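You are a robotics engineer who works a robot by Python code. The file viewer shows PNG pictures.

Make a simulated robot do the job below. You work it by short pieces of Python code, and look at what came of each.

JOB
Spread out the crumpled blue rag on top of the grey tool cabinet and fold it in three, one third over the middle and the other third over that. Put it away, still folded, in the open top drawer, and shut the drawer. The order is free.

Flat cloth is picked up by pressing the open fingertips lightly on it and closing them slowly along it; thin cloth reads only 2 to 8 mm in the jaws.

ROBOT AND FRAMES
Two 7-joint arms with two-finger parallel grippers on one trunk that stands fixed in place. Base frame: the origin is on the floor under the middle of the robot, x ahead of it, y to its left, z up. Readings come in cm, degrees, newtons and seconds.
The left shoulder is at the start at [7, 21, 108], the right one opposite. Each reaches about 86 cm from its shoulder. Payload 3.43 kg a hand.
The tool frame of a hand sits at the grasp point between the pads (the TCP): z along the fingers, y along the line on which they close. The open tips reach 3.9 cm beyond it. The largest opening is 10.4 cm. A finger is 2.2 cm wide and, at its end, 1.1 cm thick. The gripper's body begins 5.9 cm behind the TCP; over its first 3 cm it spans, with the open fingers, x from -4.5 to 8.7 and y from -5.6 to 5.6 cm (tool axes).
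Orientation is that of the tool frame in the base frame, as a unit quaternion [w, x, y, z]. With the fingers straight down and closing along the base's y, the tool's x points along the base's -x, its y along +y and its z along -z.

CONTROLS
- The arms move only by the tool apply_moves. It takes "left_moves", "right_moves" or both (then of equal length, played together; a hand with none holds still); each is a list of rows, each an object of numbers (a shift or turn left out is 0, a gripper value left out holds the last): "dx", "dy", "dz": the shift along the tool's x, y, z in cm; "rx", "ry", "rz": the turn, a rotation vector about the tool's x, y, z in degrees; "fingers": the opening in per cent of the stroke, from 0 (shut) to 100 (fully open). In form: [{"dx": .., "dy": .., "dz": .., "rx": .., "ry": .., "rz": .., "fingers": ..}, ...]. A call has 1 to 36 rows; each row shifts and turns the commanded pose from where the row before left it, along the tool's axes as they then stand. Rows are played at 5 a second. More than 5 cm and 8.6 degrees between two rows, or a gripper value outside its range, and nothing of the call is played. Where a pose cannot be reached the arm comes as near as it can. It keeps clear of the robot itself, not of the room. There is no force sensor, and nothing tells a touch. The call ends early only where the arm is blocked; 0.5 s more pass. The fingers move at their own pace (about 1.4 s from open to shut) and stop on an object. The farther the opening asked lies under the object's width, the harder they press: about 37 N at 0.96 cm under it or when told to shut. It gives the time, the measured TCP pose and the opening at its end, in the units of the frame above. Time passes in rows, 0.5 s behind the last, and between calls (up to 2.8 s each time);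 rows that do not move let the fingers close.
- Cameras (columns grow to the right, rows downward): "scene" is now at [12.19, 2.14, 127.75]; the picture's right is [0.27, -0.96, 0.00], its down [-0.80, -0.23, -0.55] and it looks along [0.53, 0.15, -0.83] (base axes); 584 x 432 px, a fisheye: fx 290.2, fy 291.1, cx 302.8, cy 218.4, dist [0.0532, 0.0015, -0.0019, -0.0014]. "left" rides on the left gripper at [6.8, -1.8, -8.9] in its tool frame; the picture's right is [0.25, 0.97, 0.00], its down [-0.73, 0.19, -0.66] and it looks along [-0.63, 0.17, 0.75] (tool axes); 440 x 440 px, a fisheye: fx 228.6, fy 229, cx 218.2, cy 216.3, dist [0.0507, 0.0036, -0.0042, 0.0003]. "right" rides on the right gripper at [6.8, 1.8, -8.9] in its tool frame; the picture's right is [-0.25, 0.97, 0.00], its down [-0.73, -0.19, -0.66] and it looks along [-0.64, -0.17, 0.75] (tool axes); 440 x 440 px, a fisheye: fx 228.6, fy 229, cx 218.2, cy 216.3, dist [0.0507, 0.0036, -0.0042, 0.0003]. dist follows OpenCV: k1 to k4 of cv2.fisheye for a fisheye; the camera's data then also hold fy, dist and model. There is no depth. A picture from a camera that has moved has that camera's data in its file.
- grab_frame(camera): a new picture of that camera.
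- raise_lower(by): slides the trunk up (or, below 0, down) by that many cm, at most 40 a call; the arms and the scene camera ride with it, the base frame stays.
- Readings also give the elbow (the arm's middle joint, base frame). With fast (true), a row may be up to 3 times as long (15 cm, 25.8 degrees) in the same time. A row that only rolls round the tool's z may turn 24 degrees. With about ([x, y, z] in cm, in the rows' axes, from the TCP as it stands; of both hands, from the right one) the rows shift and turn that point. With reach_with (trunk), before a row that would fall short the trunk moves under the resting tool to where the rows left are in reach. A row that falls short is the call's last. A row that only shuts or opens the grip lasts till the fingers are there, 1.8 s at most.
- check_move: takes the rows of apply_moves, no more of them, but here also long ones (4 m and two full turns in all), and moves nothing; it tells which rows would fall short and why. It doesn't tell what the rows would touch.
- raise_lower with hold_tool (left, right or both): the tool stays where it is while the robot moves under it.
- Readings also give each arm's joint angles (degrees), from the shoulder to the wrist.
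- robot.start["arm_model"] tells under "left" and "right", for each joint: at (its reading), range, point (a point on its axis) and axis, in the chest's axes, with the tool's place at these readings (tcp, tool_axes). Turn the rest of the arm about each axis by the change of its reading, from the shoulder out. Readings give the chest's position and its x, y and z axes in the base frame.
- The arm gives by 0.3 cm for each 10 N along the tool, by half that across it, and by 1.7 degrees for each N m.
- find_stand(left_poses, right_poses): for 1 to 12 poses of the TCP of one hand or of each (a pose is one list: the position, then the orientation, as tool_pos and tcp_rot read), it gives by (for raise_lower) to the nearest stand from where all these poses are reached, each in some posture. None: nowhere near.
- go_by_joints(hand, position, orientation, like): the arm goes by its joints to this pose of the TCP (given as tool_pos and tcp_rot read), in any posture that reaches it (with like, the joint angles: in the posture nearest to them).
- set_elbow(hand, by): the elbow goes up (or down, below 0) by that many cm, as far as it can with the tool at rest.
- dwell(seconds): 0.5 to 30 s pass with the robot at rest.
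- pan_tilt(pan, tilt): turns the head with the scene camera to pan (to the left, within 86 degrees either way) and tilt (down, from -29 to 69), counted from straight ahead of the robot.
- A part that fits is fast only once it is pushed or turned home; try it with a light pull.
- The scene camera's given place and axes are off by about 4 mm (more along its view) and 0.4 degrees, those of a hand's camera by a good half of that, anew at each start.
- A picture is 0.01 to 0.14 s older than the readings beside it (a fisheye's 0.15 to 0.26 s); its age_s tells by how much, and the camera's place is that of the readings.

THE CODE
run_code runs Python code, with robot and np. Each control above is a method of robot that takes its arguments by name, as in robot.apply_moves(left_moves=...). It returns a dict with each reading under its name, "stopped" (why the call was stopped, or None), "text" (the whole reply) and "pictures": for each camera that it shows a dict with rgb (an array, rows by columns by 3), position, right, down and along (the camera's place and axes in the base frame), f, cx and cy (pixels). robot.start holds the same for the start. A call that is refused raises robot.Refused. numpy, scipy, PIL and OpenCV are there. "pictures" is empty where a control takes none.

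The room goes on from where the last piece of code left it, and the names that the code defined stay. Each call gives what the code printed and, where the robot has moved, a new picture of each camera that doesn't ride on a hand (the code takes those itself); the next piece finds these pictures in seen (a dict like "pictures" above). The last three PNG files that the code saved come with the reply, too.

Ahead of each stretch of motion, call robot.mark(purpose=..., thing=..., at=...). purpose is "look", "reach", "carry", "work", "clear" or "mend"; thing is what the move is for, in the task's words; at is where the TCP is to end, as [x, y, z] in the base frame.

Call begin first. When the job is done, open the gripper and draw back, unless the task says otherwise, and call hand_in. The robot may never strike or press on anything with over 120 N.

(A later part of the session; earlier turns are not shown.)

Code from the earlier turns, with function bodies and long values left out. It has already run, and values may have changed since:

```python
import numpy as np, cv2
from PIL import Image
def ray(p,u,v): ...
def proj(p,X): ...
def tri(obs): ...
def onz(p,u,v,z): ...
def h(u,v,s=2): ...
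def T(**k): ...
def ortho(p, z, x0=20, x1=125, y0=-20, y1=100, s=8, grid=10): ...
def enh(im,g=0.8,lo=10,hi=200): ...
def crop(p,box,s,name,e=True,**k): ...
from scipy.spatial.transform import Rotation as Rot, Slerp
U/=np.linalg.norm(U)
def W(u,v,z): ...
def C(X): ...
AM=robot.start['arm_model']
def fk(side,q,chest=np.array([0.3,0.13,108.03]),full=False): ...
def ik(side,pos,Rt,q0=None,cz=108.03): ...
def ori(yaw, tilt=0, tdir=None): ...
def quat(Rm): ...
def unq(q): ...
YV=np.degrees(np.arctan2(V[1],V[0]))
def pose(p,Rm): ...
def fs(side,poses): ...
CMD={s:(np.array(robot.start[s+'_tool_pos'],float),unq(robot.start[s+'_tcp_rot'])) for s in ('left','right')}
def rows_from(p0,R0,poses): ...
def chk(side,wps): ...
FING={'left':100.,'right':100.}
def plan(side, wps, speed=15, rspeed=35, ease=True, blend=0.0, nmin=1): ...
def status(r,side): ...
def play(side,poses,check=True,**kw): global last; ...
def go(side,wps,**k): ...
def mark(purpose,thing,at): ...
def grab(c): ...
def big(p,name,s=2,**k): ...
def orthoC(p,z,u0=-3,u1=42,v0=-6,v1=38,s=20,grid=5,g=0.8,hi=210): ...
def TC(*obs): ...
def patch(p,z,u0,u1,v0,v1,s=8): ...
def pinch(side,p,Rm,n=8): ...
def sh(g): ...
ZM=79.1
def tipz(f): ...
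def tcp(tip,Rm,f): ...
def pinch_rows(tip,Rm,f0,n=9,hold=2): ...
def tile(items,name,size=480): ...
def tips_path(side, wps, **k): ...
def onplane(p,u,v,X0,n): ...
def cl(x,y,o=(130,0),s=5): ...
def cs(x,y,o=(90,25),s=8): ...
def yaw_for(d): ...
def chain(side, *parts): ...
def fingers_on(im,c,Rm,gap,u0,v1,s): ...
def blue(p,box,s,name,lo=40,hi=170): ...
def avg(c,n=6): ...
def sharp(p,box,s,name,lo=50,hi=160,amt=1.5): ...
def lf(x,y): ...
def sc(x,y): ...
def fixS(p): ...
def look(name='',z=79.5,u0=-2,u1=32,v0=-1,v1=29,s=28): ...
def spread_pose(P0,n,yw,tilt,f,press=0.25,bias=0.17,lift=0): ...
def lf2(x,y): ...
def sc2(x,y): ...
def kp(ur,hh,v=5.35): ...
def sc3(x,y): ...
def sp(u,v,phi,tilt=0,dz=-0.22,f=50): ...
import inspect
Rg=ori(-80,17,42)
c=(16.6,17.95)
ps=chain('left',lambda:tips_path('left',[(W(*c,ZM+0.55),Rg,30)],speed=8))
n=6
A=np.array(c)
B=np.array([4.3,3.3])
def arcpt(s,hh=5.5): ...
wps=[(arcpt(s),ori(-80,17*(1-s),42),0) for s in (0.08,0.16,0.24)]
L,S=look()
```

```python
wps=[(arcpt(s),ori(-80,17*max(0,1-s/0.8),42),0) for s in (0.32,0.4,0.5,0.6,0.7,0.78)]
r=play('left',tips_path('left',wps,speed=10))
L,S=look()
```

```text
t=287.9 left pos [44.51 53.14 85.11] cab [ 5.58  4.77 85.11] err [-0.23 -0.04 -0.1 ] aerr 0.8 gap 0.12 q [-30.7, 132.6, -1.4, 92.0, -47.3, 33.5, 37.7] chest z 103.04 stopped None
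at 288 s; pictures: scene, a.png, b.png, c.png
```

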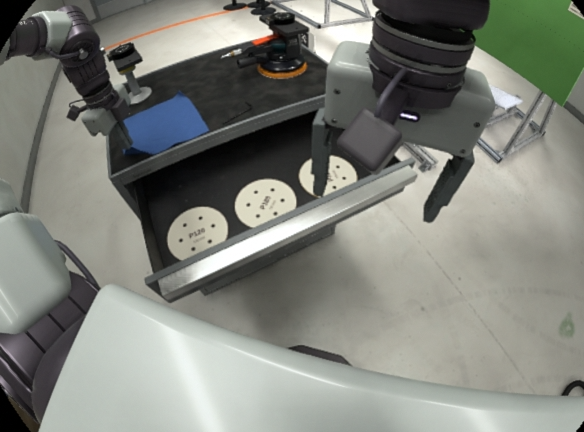

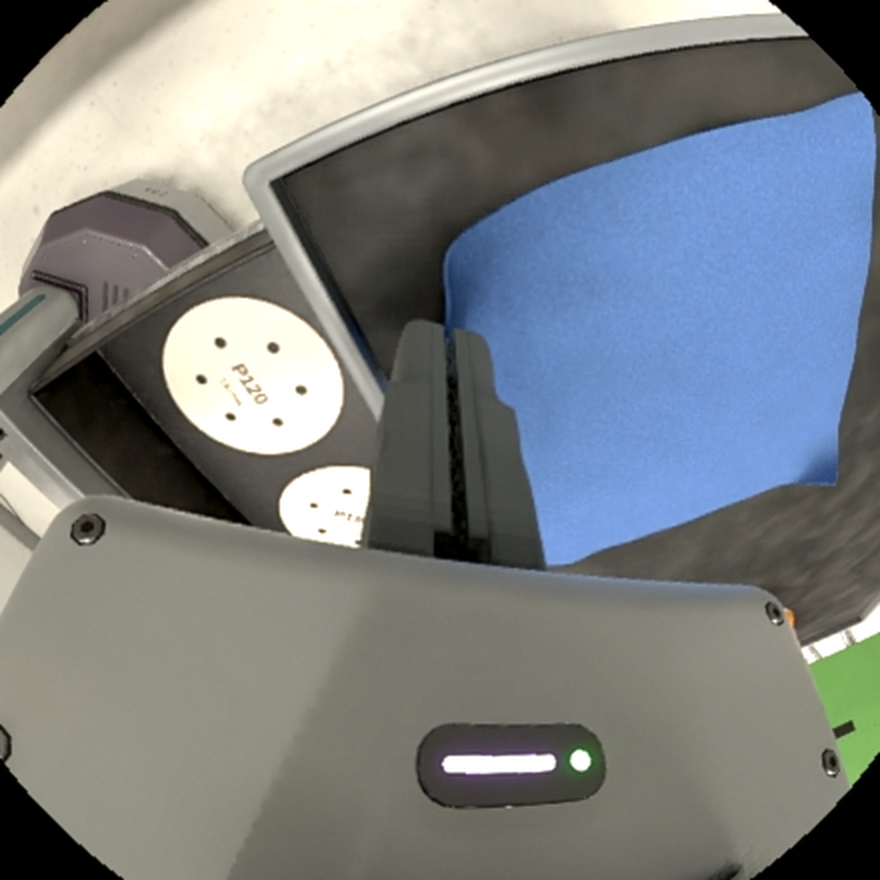

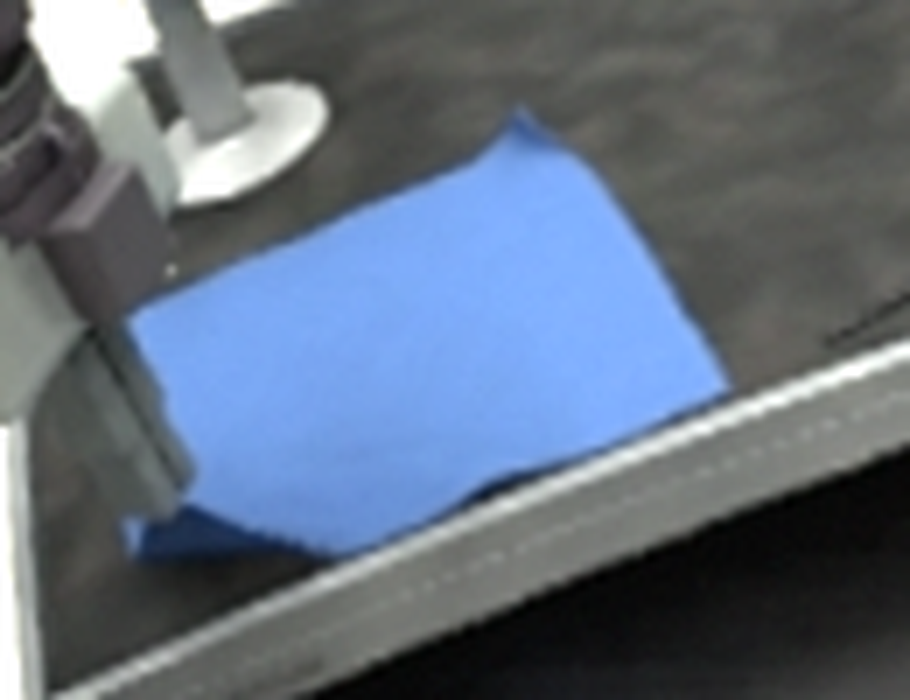

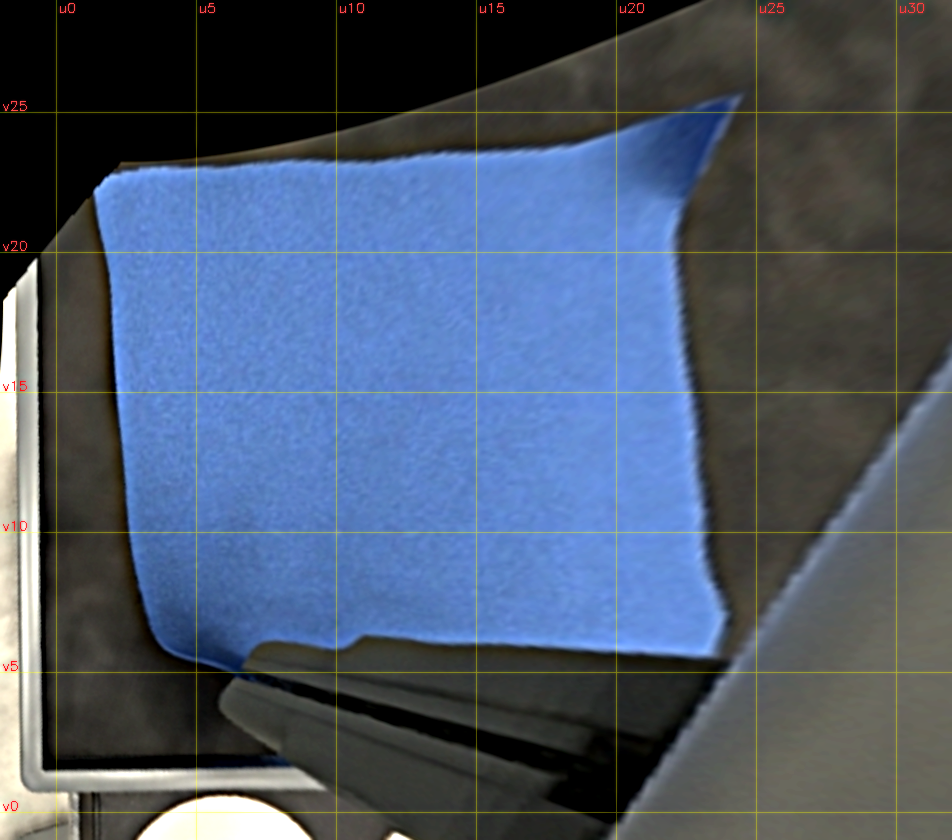

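```python
Rl=ori(-80,20,8)
ps=chain('left',
  lambda:tips_path('left',[(W(4.5,3.5,82.0),ori(-80,12,8),0),(W(3.9,2.8,81.3),Rl,0)],speed=6,rspeed=25))
r=play('left',ps)
L,S=look()
mark('clear','blue rag',W(3.2,2.0,87))
ps=chain('left',
  lambda:tips_path('left',[(W(3.8,2.7,81.45),Rl,14)],speed=1,nmin=2),
  lambda:tips_path('left',[(W(2.7,1.5,82.6),Rl,22),(W(2.7,1.8,85),ori(-72,14,8),30)],speed=8,blend=0.7))
print(len(ps))
```

```text
t=289.6 left pos [41.02 52.56 83.47] cab [ 3.55  1.87 83.47] err [-0.16 -0.3   0.1 ] aerr 0.6 gap 0.12 q [-2.4, 117.7, -17.4, 113.3, -43.3, 6.2, 37.9] chest z 103.06 stopped None
10
at 290 s; pictures: scene, a.png, b.png, c.png
```

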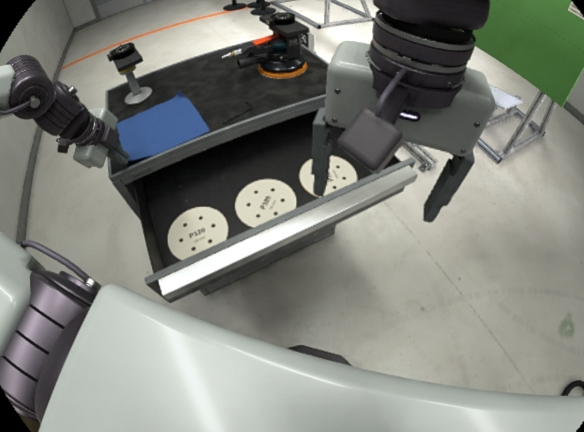

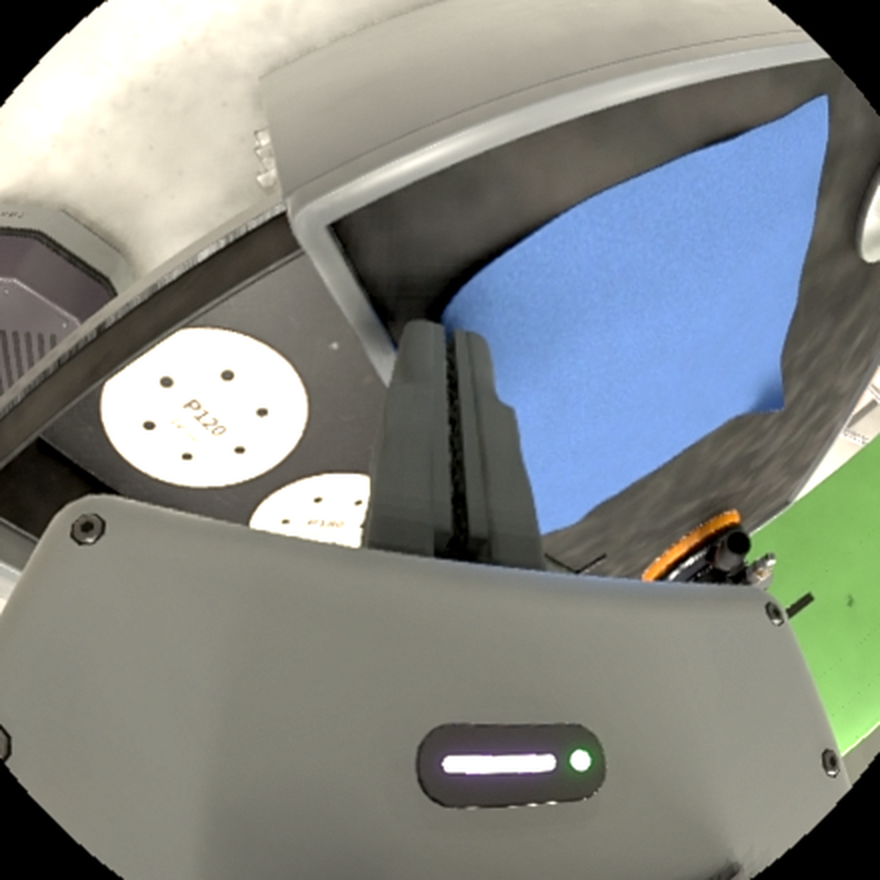

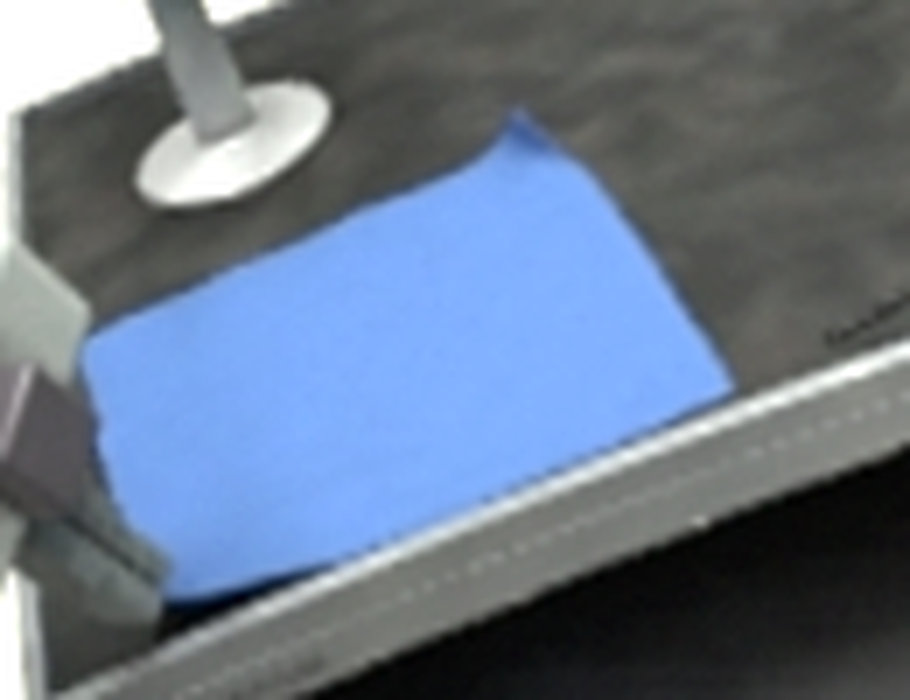

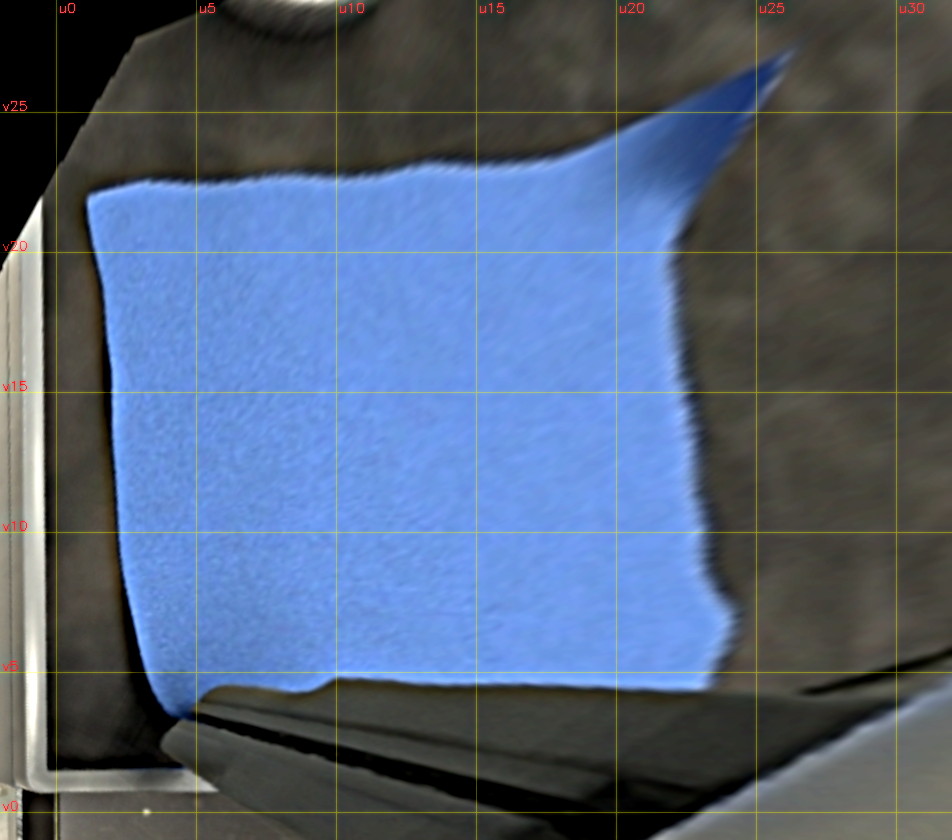

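```python
mark('clear','blue rag',W(5,11,91))
ps=chain('left',
  lambda:tips_path('left',[(W(3.8,2.7,81.45),Rl,14)],speed=1,nmin=2),
  lambda:tips_path('left',[(W(2.7,1.5,82.6),Rl,22),(W(2.7,2.0,85),ori(-72,14,8),30),(W(5.5,10.5,87.5),ori(44),50)],speed=9,rspeed=38,blend=0.7))
print(len(ps))
r=play('left',ps)
L,S=look()
```

```text
26
t=295.4 left pos [48.43 57.1  90.83] cab [ 5.48 10.34 90.83] err [-0.13 -0.09  0.28] aerr 0.6 gap 5.17 q [-41.2, 133.8, 13.6, 65.3, -69.0, 43.3, 139.5] chest z 102.92 stopped None
at 295 s; pictures: scene, a.png, b.png, c.png
```

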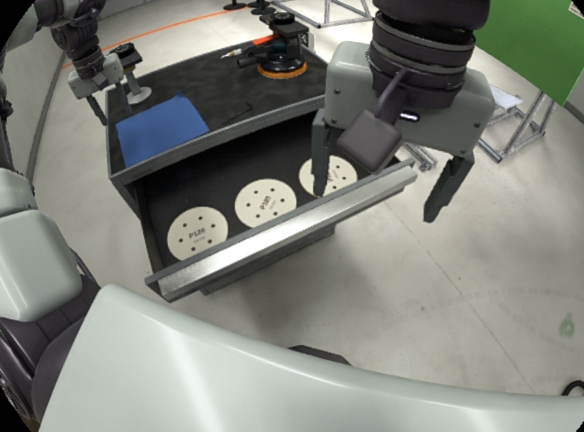

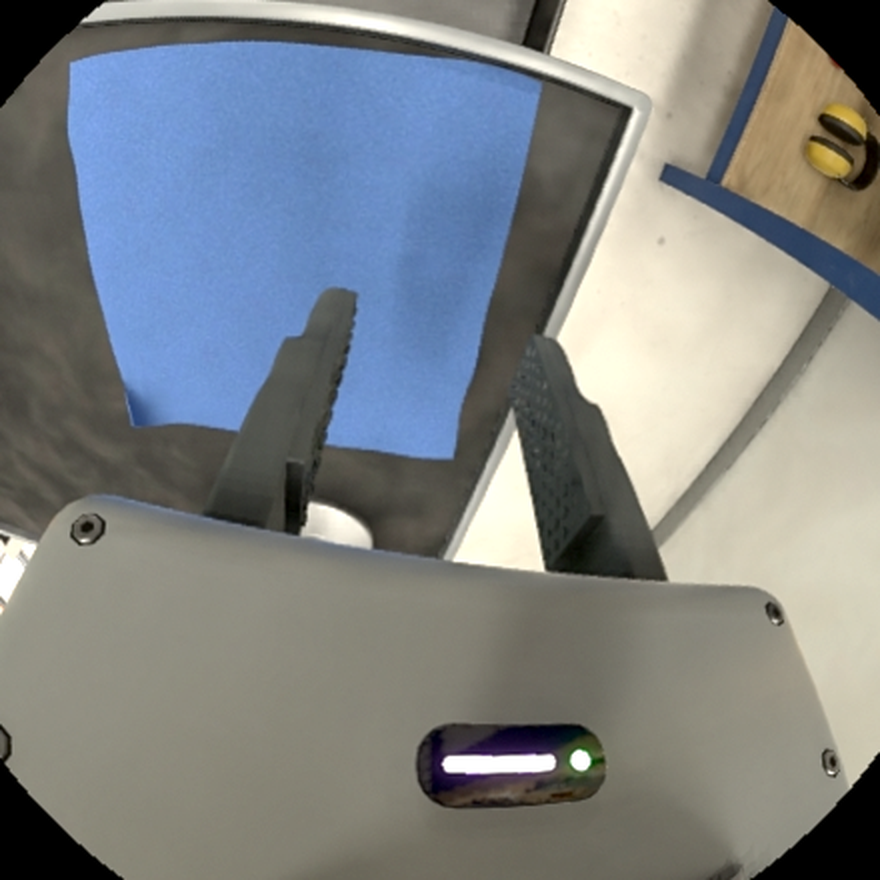

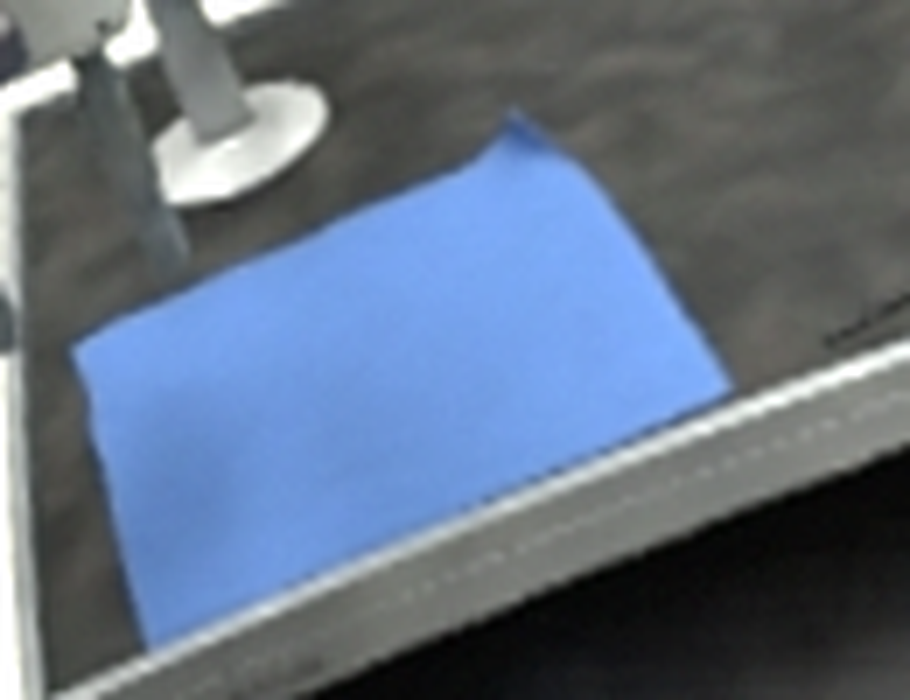

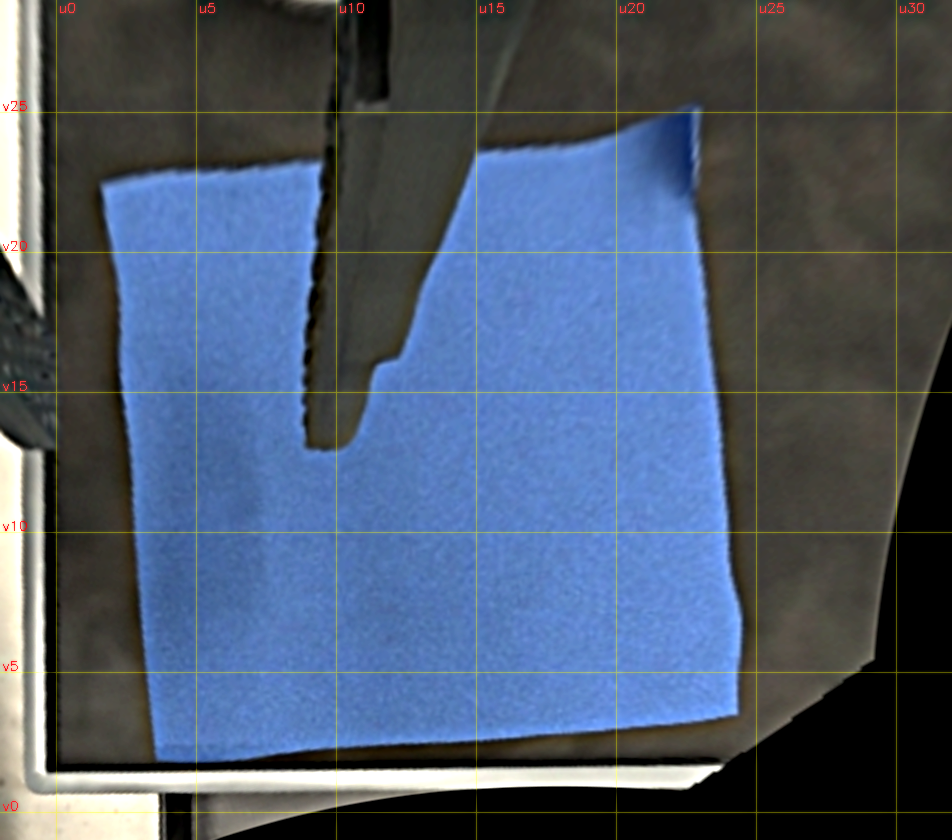

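```python
Lsp=avg('left',8); Ssp=avg('scene',8)
crop(Lsp,(50,180,100,230),16,'z0.png',lo=0,hi=170,g=1)
crop(Ssp,(160,82,200,112),20,'z1.png',lo=0,hi=150,g=0.9)
orthoC(Lsp,79.2,u0=-2,u1=30,v0=-1,v1=28,s=32,hi=170,g=1).save('z2.png')
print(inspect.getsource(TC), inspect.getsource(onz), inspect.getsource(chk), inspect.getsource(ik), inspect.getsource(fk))
```

```text
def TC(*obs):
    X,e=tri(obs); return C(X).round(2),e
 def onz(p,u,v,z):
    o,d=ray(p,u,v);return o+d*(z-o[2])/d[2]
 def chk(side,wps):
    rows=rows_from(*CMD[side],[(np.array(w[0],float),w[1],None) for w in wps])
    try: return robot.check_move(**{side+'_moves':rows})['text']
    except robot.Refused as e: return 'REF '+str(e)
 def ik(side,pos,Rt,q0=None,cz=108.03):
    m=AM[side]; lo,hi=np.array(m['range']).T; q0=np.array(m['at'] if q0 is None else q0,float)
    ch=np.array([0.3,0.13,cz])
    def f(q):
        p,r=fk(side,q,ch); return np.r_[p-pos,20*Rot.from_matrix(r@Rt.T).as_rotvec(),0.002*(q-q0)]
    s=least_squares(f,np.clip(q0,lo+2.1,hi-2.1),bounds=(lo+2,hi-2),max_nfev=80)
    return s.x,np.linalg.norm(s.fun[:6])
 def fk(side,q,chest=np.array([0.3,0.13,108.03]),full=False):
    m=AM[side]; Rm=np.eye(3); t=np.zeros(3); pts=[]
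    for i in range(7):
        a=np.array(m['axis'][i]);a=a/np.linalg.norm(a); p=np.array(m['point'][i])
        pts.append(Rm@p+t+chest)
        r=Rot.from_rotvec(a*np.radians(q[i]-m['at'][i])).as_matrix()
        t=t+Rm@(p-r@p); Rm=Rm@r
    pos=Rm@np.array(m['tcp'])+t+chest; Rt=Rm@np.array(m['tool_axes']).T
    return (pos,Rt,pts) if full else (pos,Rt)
at 295 s; pictures: z0.png, z1.png, z2.png
```

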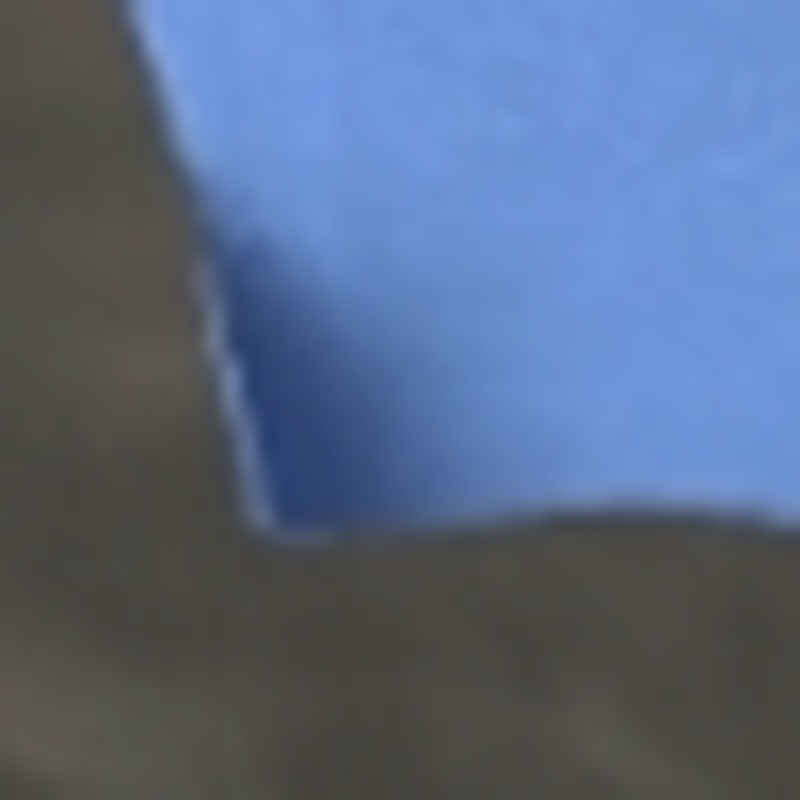

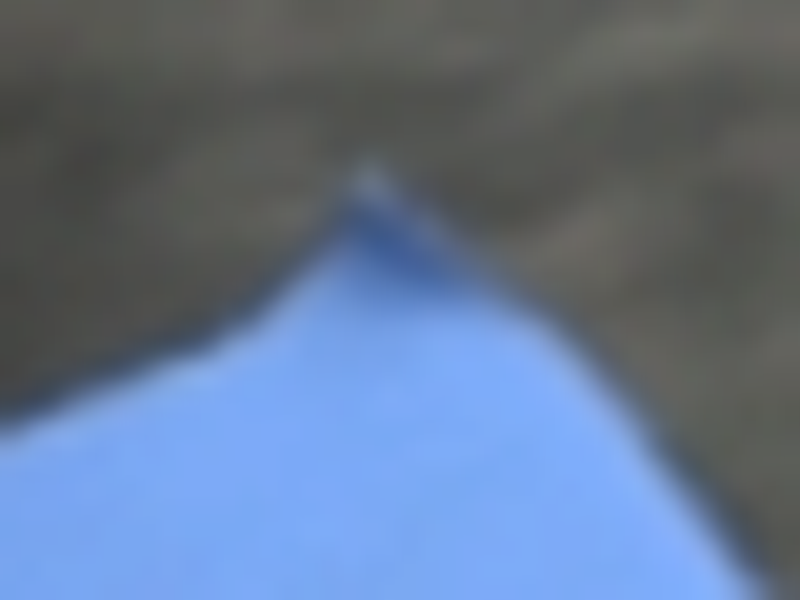

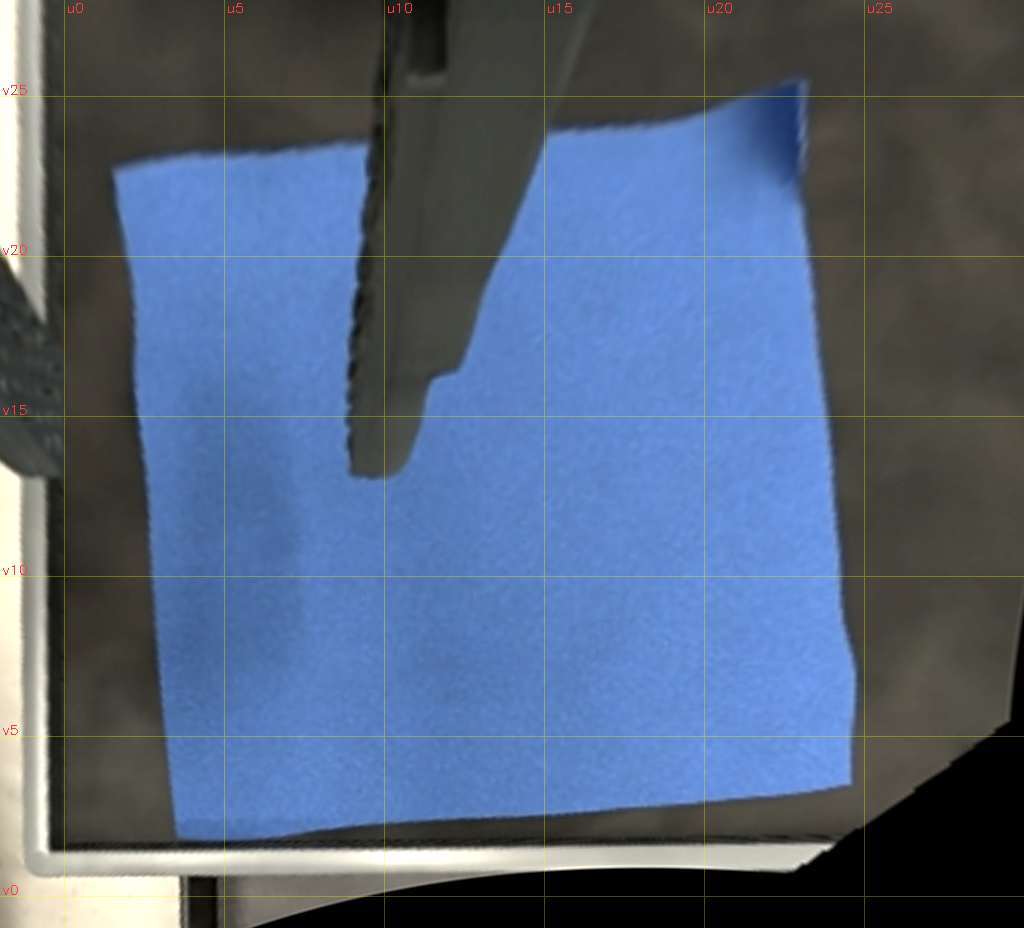

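```python
import time
from scipy.spatial import cKDTree
from PIL import ImageDraw
import scipy.sparse as sp
print('ear',TC((Lsp,66.3,212.8),(fixS(Ssp),178.5,89.8)))
class Cloth:
    def __init__(s,N=21,S=21.,L=1.2,kres=0.35,shear=0.2,mu=0.6,mus=0.6,dt=4e-4):
        s.N=N; s.h=h_=S/(N-1); s.dt=dt; s.mu=mu; s.mus=mus
        g=np.arange(N)*h_; X,Y=np.meshgrid(g,g,indexing='ij'); s.m=np.c_[X.ravel(),Y.ravel()]
        s.x=np.c_[s.m,np.zeros(N*N)]; s.v=np.zeros_like(s.x); I=lambda i,j:i*N+j; T=[]
        for i in range(N-1):
            for j in range(N-1):
                a,b,c_,d=I(i,j),I(i+1,j),I(i+1,j+1),I(i,j+1)
                T+=[(a,b,c_),(a,c_,d)] if (i+j)%2 else [(a,b,d),(b,c_,d)]
        s.T=np.array(T); E={}
        for t in T:
            for k in range(3): E.setdefault(tuple(sorted((t[k],t[(k+1)%3]))),[]).append((t[k],t[(k+1)%3],t[(k+2)%3]))
        s.E=np.array(list(E)); s.l0=np.linalg.norm(s.m[s.E[:,0]]-s.m[s.E[:,1]],axis=1)
        s.k=np.where(s.l0>1.2*h_,shear,1.)*8e5
        s.H=np.array([(v[0][0],v[0][1],v[0][2],v[1][2]) for v in E.values() if len(v)==2])
        le=np.linalg.norm(s.m[s.H[:,0]]-s.m[s.H[:,1]],axis=1); B=L**3*981/h_**2
        s.kh=B*le**2/h_**2; s.thf=kres*h_**2/le; s.th=np.zeros(len(s.H)); s.mf=np.zeros(len(s.H))
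        n=N*N; ne=len(s.E); nh=len(s.H)
        s.D=sp.csr_matrix((np.r_[-np.ones(ne),np.ones(ne)],(np.r_[np.arange(ne),np.arange(ne)],np.r_[s.E[:,0],s.E[:,1]])),shape=(ne,n)); s.DT=s.D.T.tocsr()
        s.SH=sp.csr_matrix((np.ones(4*nh),(s.H.T.ravel(),np.arange(4*nh))),shape=(n,4*nh))
        s.mass=np.ones(n); s.pairs={}; s.it=0; s.th_c=0.22
        s.mc=s.m[s.T].mean(1)
    def broad(s):
        x=s.x; cen=x[s.T].mean(1); M=cKDTree(x).sparse_distance_matrix(cKDTree(cen),s.h*0.95,output_type='ndarray')
        vi,ti=M['i'],M['j']; ok=np.linalg.norm(s.m[vi]-s.mc[ti],axis=1)>1.7*s.h; vi,ti=vi[ok],ti[ok]
        t=s.T[ti]; n=cr(x[t[:,1]]-x[t[:,0]],x[t[:,2]]-x[t[:,0]]); d=((x[vi]-x[t[:,0]])*n).sum(1)
        s.vi,s.tt,s.sg=vi,t,np.where(d>=0,1.,-1.)
    def step(s,pin=None,pos=None,boxes=()):
        x,v,dt=s.x,s.v,s.dt
        if s.it%15==0: s.broad()
        s.it+=1
        d=s.D@x; l=np.sqrt((d*d).sum(1)); u=d/l[:,None]; dv=((s.D@v)*u).sum(1)
        F=-(s.DT@(u*(s.k*(l-s.l0)+60*dv)[:,None]))
        a,b,c_,e_=(x[s.H[:,k]] for k in range(4)); e=b-a; ca=c_-a; da=e_-a
        n1=cr(e,ca); n2=cr(da,e); l2=(e*e).sum(1); le=np.sqrt(l2); q1=(n1*n1).sum(1); q2=(n2*n2).sum(1)
        th=np.arctan2((cr(n2,n1)*e).sum(1)/le,(n1*n2).sum(1)); dth=(th-s.th+np.pi)%(2*np.pi)-np.pi; s.th=s.th+dth
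        s.mf=np.clip(s.mf+3*dth,-s.thf,s.thf); Mo=-s.kh*(s.th+s.mf+0.002*dth/dt)
        g1=n1*(Mo*le/q1)[:,None]; g2=n2*(Mo*le/q2)[:,None]; t1=((ca*e).sum(1)/l2)[:,None]; t2=((da*e).sum(1)/l2)[:,None]
        gb=-g1*t1-g2*t2
        F+=s.SH@np.vstack([-g1-g2-gb,gb,g1,g2]); F[:,2]-=981
        if len(s.vi):
            t=s.tt; p0=x[t[:,0]]; e1=x[t[:,1]]-p0; e2=x[t[:,2]]-p0; w=x[s.vi]-p0; n=cr(e1,e2); q=(n*n).sum(1)
            b1=(cr(w,e2)*n).sum(1)/q; b2=(cr(e1,w)*n).sum(1)/q; n=n*(s.sg/np.sqrt(q))[:,None]; dd=(w*n).sum(1)
            k=np.nonzero((dd<s.th_c)&(b1>-.03)&(b2>-.03)&(b1+b2<1.03))[0]
            if len(k):
                bb=np.c_[1-b1[k]-b2[k],b1[k],b2[k]]; n=n[k]; fn=1.2e5*(s.th_c-dd[k]); vr=v[s.vi[k]]-(v[t[k]]*bb[:,:,None]).sum(1)
                vn=(vr*n).sum(1); vt=vr-vn[:,None]*n; sp_=np.sqrt((vt*vt).sum(1))+1e-9
                f=n*np.maximum(fn-40*vn,0)[:,None]-vt*(np.minimum(s.mus*fn/sp_,300))[:,None]
                np.add.at(F,s.vi[k],f); np.add.at(F,t[k].ravel(),-(f[:,None,:]*bb[:,:,None]).reshape(-1,3))
        for cen,Rm,half in boxes:
            ql=(x-cen)@Rm; pen=half-np.abs(ql); k=np.nonzero((pen>0).all(1))[0]
            for i in k:
                j=pen[i].argmin(); F[i]+=Rm[:,j]*np.sign(ql[i,j])*1e5*pen[i,j]
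        v=(v+dt*F)*(1-6*dt)
        jn=np.maximum(-x[:,2]/dt-v[:,2],0); v[:,2]+=jn; vt=np.sqrt(v[:,0]**2+v[:,1]**2)+1e-12
        v[:,:2]*=np.maximum(1-s.mu*jn/vt,0)[:,None]
        if pin is not None: v[pin]=(pos-x[pin])/dt
        s.v=v; s.x=x+dt*v
    def draw(s,size=300,az=0,el=90,cen=(10.5,10.5,1),span=27):
        a,e=np.radians(az),np.radians(el); f=np.array([np.sin(a)*np.cos(e),np.cos(a)*np.cos(e),-np.sin(e)]); r=np.array([np.cos(a),-np.sin(a),0]); up=np.cross(r,f)
        im=Image.new('RGB',(size,size),(40,40,40)); D=ImageDraw.Draw(im); P=lambda X:np.c_[(X-cen)@r,-(X-cen)@up]*size/span+size/2
        for xx in (0,7,14,21): D.line([tuple(p) for p in P(np.array([[xx,-2,0],[xx,23,0.]]))],fill=(110,110,60))
        p=P(s.x); t=s.T; n=cr(s.x[t[:,1]]-s.x[t[:,0]],s.x[t[:,2]]-s.x[t[:,0]]); n/=np.linalg.norm(n,axis=1)[:,None]
        cen_=s.x[t].mean(1); dep=cen_@f if el>80 else cen_@f-3*cen_[:,2]
        for k in np.argsort(-dep):
            fr=n[k]@f<0; sh=0.45+0.55*abs(n[k]@np.array([.3,-.3,.9])); col=np.array((90,140,240) if fr else (240,160,80))*sh
            D.polygon([tuple(q) for q in p[t[k]]],fill=tuple(int(q) for q in col))
        N=s.N; bd=list(range(N))+[i*N+N-1 for i in range(N)]+[N*N-1-j for j in range(N)]+[(N-1-i)*N for i in range(N)]
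        D.line([tuple(q) for q in p[bd]],fill=(255,255,255)); return im
def cr(a,b):
    return np.stack([a[:,1]*b[:,2]-a[:,2]*b[:,1],a[:,2]*b[:,0]-a[:,0]*b[:,2],a[:,0]*b[:,1]-a[:,1]*b[:,0]],1)
def sheet(ims,nc,name):
    w,hh=ims[0].size; o=Image.new('RGB',(w*nc,hh*((len(ims)+nc-1)//nc)))
    for i,m in enumerate(ims): o.paste(m,((i%nc)*w,(i//nc)*hh))
    o.save(name)
def Ry(a): return Rot.from_euler('y',a,degrees=True).as_matrix()
def hem_pinch(cl,nd,T=0.7):
    N=cl.N; js=[N//2-1,N//2,N//2+1]; ed=np.array(js); inn=np.array([nd*N+j for j in js]+[(nd+1)*N+j for j in js]); d=nd*cl.h
    for i in range(1,nd): cl.x[i*N:(i+1)*N,2]+=0.15*np.sin(np.pi*i/nd)
    pin=np.r_[ed,inn]; p0=cl.x[pin].copy(); n=int(T/cl.dt)
    for k in range(n):
        g=(d-0.5)*(k+1)/n; p=p0.copy(); p[:3,0]+=g
        cl.step(pin,p,boxes=[(np.array([g-0.55,10.5,3]),np.eye(3),np.array([.55,1.2,3])),(np.array([d+0.55,10.5,3.1]),np.eye(3),np.array([.55,1.2,3]))])
    pin=np.array([i*N+j for i in range(nd+1) for j in js]); o=np.array([d-0.25,10.5,0])
    return pin,cl.x[pin]-o,o
def carry(cl,pin,loc,wps,T,snaps=0):
    wps=np.array(wps,float); ss=np.r_[0,np.cumsum(np.linalg.norm(np.diff(wps*[1,1,.08],axis=0),axis=1))]; n=int(T/cl.dt); out=[]
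    for k in range(n):
        t=ss[-1]*(k+1)/n; xx,zz,a=(np.interp(t,ss,wps[:,i]) for i in range(3)); c_,s_=np.cos(np.radians(a)),np.sin(np.radians(a)); Rm=np.array([[c_,0,s_],[0,1,0],[-s_,0,c_]]); o=np.array([xx,10.5,zz])
        cl.step(pin,loc@Rm.T+o,boxes=[(o+Rm@np.array([0,0,3.05]),Rm,np.array([1.3,1.2,3]))])
        if snaps and (k+1)%(n//snaps)==0: out.append(cl.draw(az=20,el=35))
    return out
def settle(cl,T=0.7):
    for k in range(int(T/cl.dt)): cl.step()
def ferr(cl):
    m=cl.m; tg=np.c_[np.where(m[:,0]<7,14-m[:,0],m[:,0]),m[:,1]]; e=np.linalg.norm(cl.x[:,:2]-tg,axis=1); N=cl.N
    return 'mean %.2f max %.2f edge x %s zmax %.2f base shift %.2f'%(e[m[:,0]<7].mean(),e.max(),cl.x[[0,N//4,N//2,3*N//4,N-1],0].round(1),cl.x[:,2].max(),cl.x[-N//2,0]-21)
t0=time.time(); cm=Cloth(); pin,loc,o=hem_pinch(cm,4); ims=[cm.draw(az=20,el=35)]
ims+=carry(cm,pin,loc,[(o[0],0,0),(4.8,2,0),(7,3.3,0),(9.2,2.3,0),(10.2,0.8,0)],1.2,snaps=4); ims.append(cm.draw()); settle(cm); ims+=[cm.draw(az=20,el=35),cm.draw()]
sheet(ims,4,'s0.png'); print(time.time()-t0,ferr(cm))
```

```text
ear (array([21.25, 23.02, 81.62]), [0.08, 0.08])
12.202982425689697 mean 3.67 max 11.96 edge x [ 3.1  6.8 10.4  6.1  2.8] zmax 1.93 base shift 0.01
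at 295 s; pictures: s0.png
```

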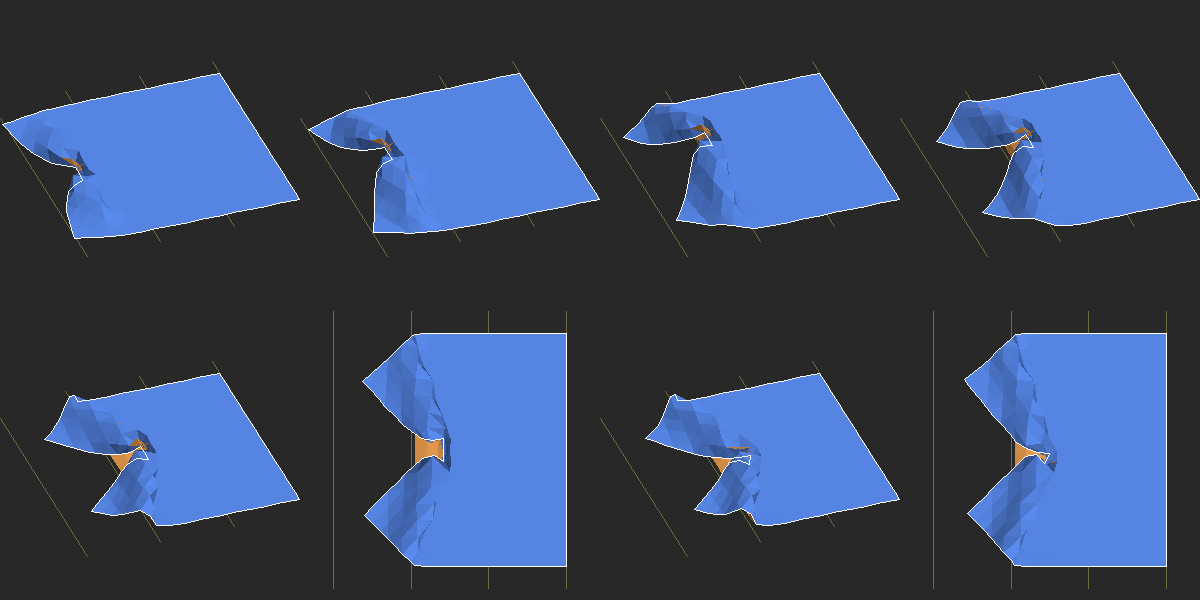

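```python
import os
print(os.cpu_count())
def true_grasp(cl):
    N=cl.N; js=[N//2-1,N//2,N//2+1]; pin=np.array([i*N+j for i in range(2) for j in js]); o=np.array([cl.h,10.5,0])
    return pin,(cl.x[pin]-o)@Ry(90).T,o
def run1(kind,L_,kres,wps,nd=4,T=1.4,shear=0.5):
    cl=Cloth(L=L_,kres=kres,shear=shear)
    if kind=='hem': pin,loc,o=hem_pinch(cl,nd,0.5); w=[(o[0],0,0)]+wps
    else: pin,loc,o=true_grasp(cl); w=[(o[0],0,-90)]+wps
    ims=[cl.draw(az=20,el=35)]+carry(cl,pin,loc,w,T,snaps=3); settle(cl,0.5); ims+=[cl.draw()]
    return ims,ferr(cl)
t0=time.time(); out=[]
for a in [('hem',2.0,0.5,[(4.8,2,0),(7,3.3,0),(9.2,2.3,0),(10.2,1.0,0)]),
          ('hem',2.0,0.5,[(5,3,0),(8,5,20),(11,4,45),(12,1.5,55)],3),
          ('true',2.0,0.5,[(2.5,3,-40),(7,5.5,0),(11,4,0),(13,1.2,0)]),
          ('true',1.3,0.4,[(2.5,3,-40),(7,5.5,0),(11,4,0),(13,1.2,0)])]:
    ims,e=run1(*a); out+=ims; print(a[:3],e,round(time.time()-t0))
sheet(out,5,'s0.png')
```

```text
2
('hem', 2.0, 0.5) mean 7.61 max 13.98 edge x [0.  0.1 0.6 0.1 0. ] zmax 0.83 base shift 0.06 6
('hem', 2.0, 0.5) mean 0.96 max 1.27 edge x [15.  14.8 14.5 14.9 15.1] zmax 1.84 base shift 0.20 13
('true', 2.0, 0.5) mean 0.14 max 0.37 edge x [13.7 13.7 13.6 13.7 13.7] zmax 1.95 base shift 0.01 18
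('true', 1.3, 0.4) mean 0.11 max 0.20 edge x [14.1 14.1 14.1 14.1 14.1] zmax 0.98 base shift 0.00 23
at 295 s; pictures: s0.png
```

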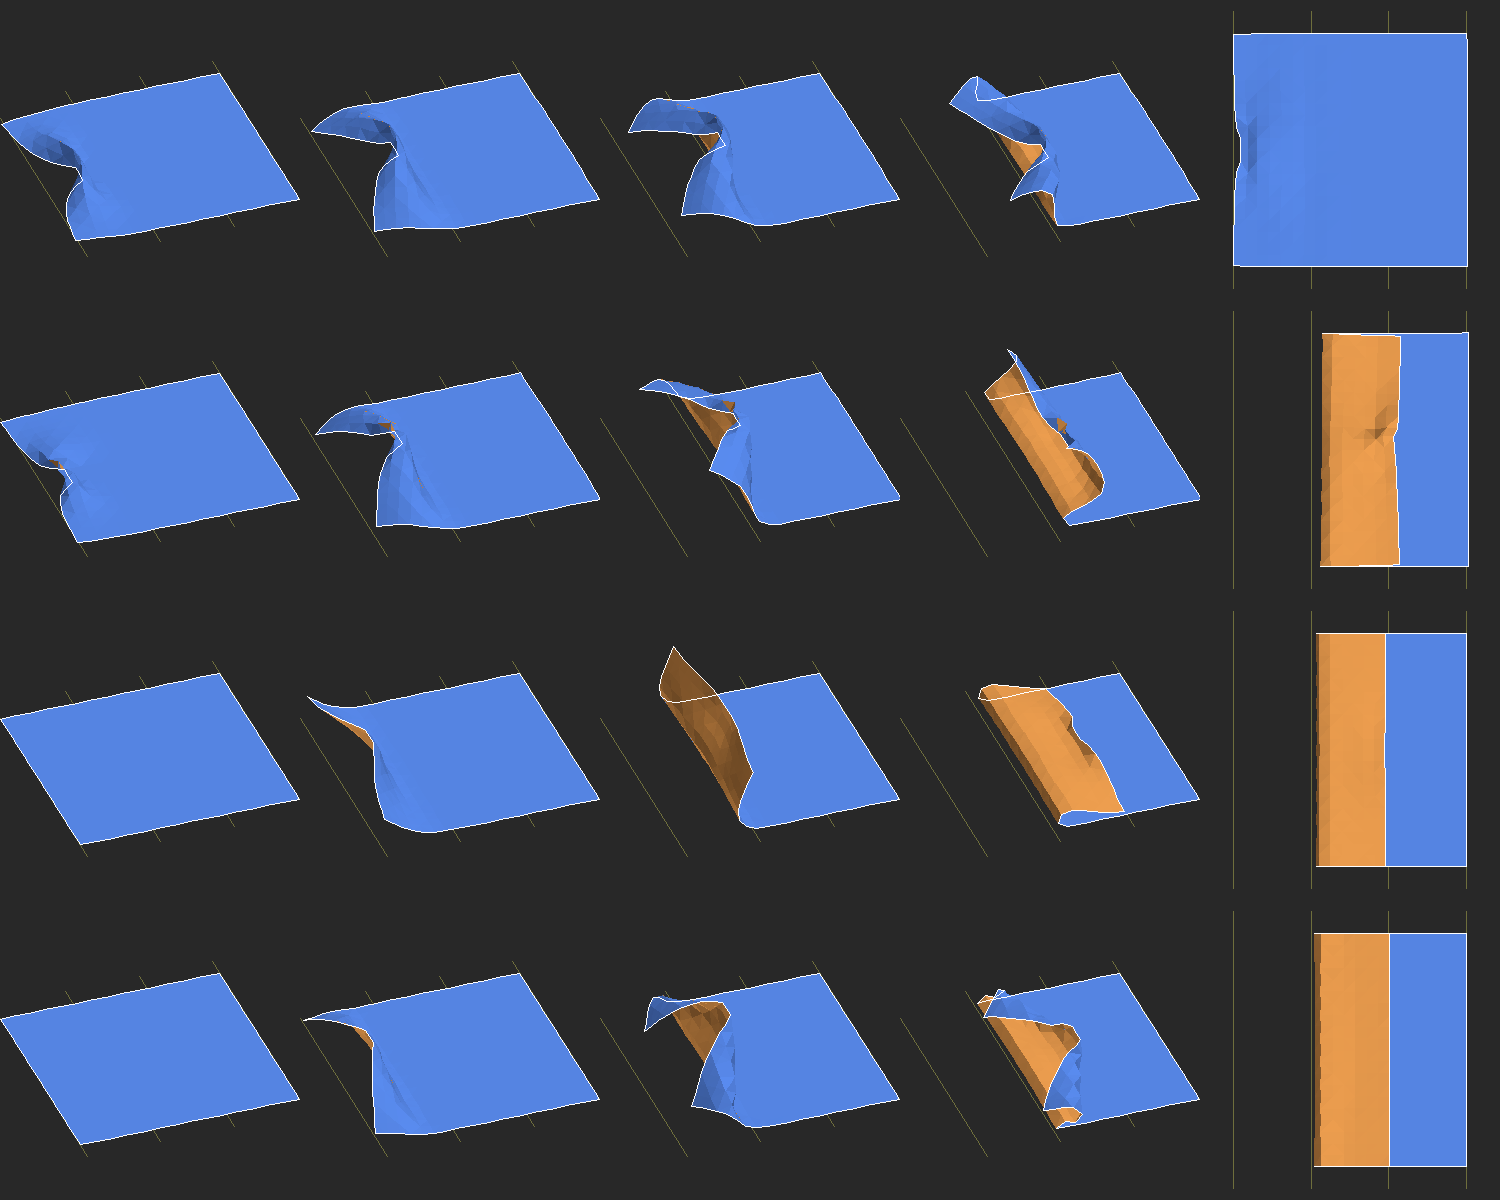

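```python
K0=np.array([3.55,1.75]); ANG=4.9; ex=np.array([np.cos(np.radians(ANG)),np.sin(np.radians(ANG))]); ey=np.array([-ex[1],ex[0]])
def Q(x,y,z): return W(*(K0+ex*x+ey*y),ZM+z)
YC=YV+ANG
def RL(lean,yaw=YC,fw=0):
    # lean>0: the hand's body leans toward +x of the rag; fw: fingertips lean away from the robot
    Rm=ori(yaw,fw,yaw); ax=np.array([np.cos(np.radians(yaw)),np.sin(np.radians(yaw)),0])
    return Rot.from_rotvec(ax*np.radians(lean)).as_matrix()@Rm
print(RL(30)[:,2]@np.r_[U[:2],0])
qn=[-41.2,133.8,13.6,65.3,-69.0,43.3,139.5]
print(AM['left']['range'])
for cz in (103,98):
  for name,x,z,le,fw in [('Lpinch',2,0,0,0),('L',8,5,20,0),('L',11.5,2,30,0),('L',11.5,2,45,0),('L',11.5,2,45,15),('L',11.5,2,55,0),('Rpinch',19,0,0,0),('Rpinch',19,0,0,10),('R',13,5,-20,0),('R',9.5,2.5,-45,0),('R',9.5,2.5,-55,0)]:
    Rm=RL(le,fw=fw); q,e=ik('left',tcp(Q(x,10.4,z),Rm,0),Rm,qn,cz); print(cz,name,x,z,le,fw,round(e,2),q.round(0))
t0=time.time()
for L_,kr in [(1.5,0.55),(2.0,0.55)]:
    cl_=Cloth(L=L_,kres=kr,shear=0.5); pin,loc,o=true_grasp(cl_)
    carry(cl_,pin,loc,[(o[0],0,-90),(2,2.5,-30),(5,3.5,20),(7.6,1.0,70)],0.8); settle(cl_,0.5); print(L_,kr,ferr(cl_),'sil',cl_.x[:,0].min().round(2))
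```

```text
-0.49817264809545325
[[-66.0, 170.0], [-23.0, 147.0], [-147.0, 147.0], [2.0, 144.0], [-84.0, 84.0], [-115.0, 115.0], [-172.0, 172.0]]
103 Lpinch 2 0 0 0 0.0 [-56. 130.  18.  60. -60.  39. 147.]
103 L 8 5 20 0 2.51 [-64. 145.  29.  49. -82.  32. 140.]
103 L 11.5 2 30 0 6.08 [-64. 145.  32.  60. -79.  23. 152.]
103 L 11.5 2 45 0 9.68 [-64. 145.  33.  66. -82.  15. 153.]
103 L 11.5 2 45 15 7.15 [-64. 145.  35.  72. -82.   4. 156.]
103 L 11.5 2 55 0 12.26 [-64. 145.  32.  69. -82.  12. 154.]
103 Rpinch 19 0 0 0 2.22 [-64. 145.  23.  57. -48.  43. 167.]
103 Rpinch 19 0 0 10 0.44 [-64. 145.  28.  61. -54.  30. 167.]
103 R 13 5 -20 0 0.0 [-55. 128.  31.  60. -53.  43. 154.]
103 R 9.5 2.5 -45 0 0.0 [-55. 106.  35.  68. -33.  45. 153.]
103 R 9.5 2.5 -55 0 0.0 [-61. 101.  39.  69. -20.  49. 157.]
98 Lpinch 2 0 0 0 0.0 [-51. 133.  15.  58. -64.  44. 143.]
98 L 8 5 20 0 3.46 [-57. 145.  25.  52. -82.  34. 140.]
98 L 11.5 2 30 0 6.38 [-61. 145.  33.  57. -82.  23. 147.]
98 L 11.5 2 45 0 10.11 [-61. 145.  32.  63. -82.  16. 150.]
98 L 11.5 2 45 15 7.45 [-61. 145.  34.  70. -82.   4. 152.]
98 L 11.5 2 55 0 12.67 [-62. 145.  31.  66. -82.  12. 150.]
98 Rpinch 19 0 0 0 2.29 [-64. 145.  35.  48. -67.  41. 153.]
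98 Rpinch 19 0 0 10 0.23 [-64. 145.  40.  52. -70.  29. 155.]
98 R 13 5 -20 0 0.0 [-50. 131.  29.  57. -58.  49. 151.]
98 R 9.5 2.5 -45 0 0.0 [-46. 107.  34.  68. -42.  46. 151.]
98 R 9.5 2.5 -55 0 0.0 [-48. 101.  36.  69. -32.  49. 154.]
1.5 0.55 mean 4.56 max 5.61 edge x [8.4 8.4 8.5 8.4 8.4] zmax 1.37 base shift 0.00 sil 4.55
2.0 0.55 mean 6.13 max 9.32 edge x [4.7 4.7 4.9 4.7 4.7] zmax 4.32 base shift 0.00 sil 3.88
at 295 s; pictures: none, as the robot has not moved
```

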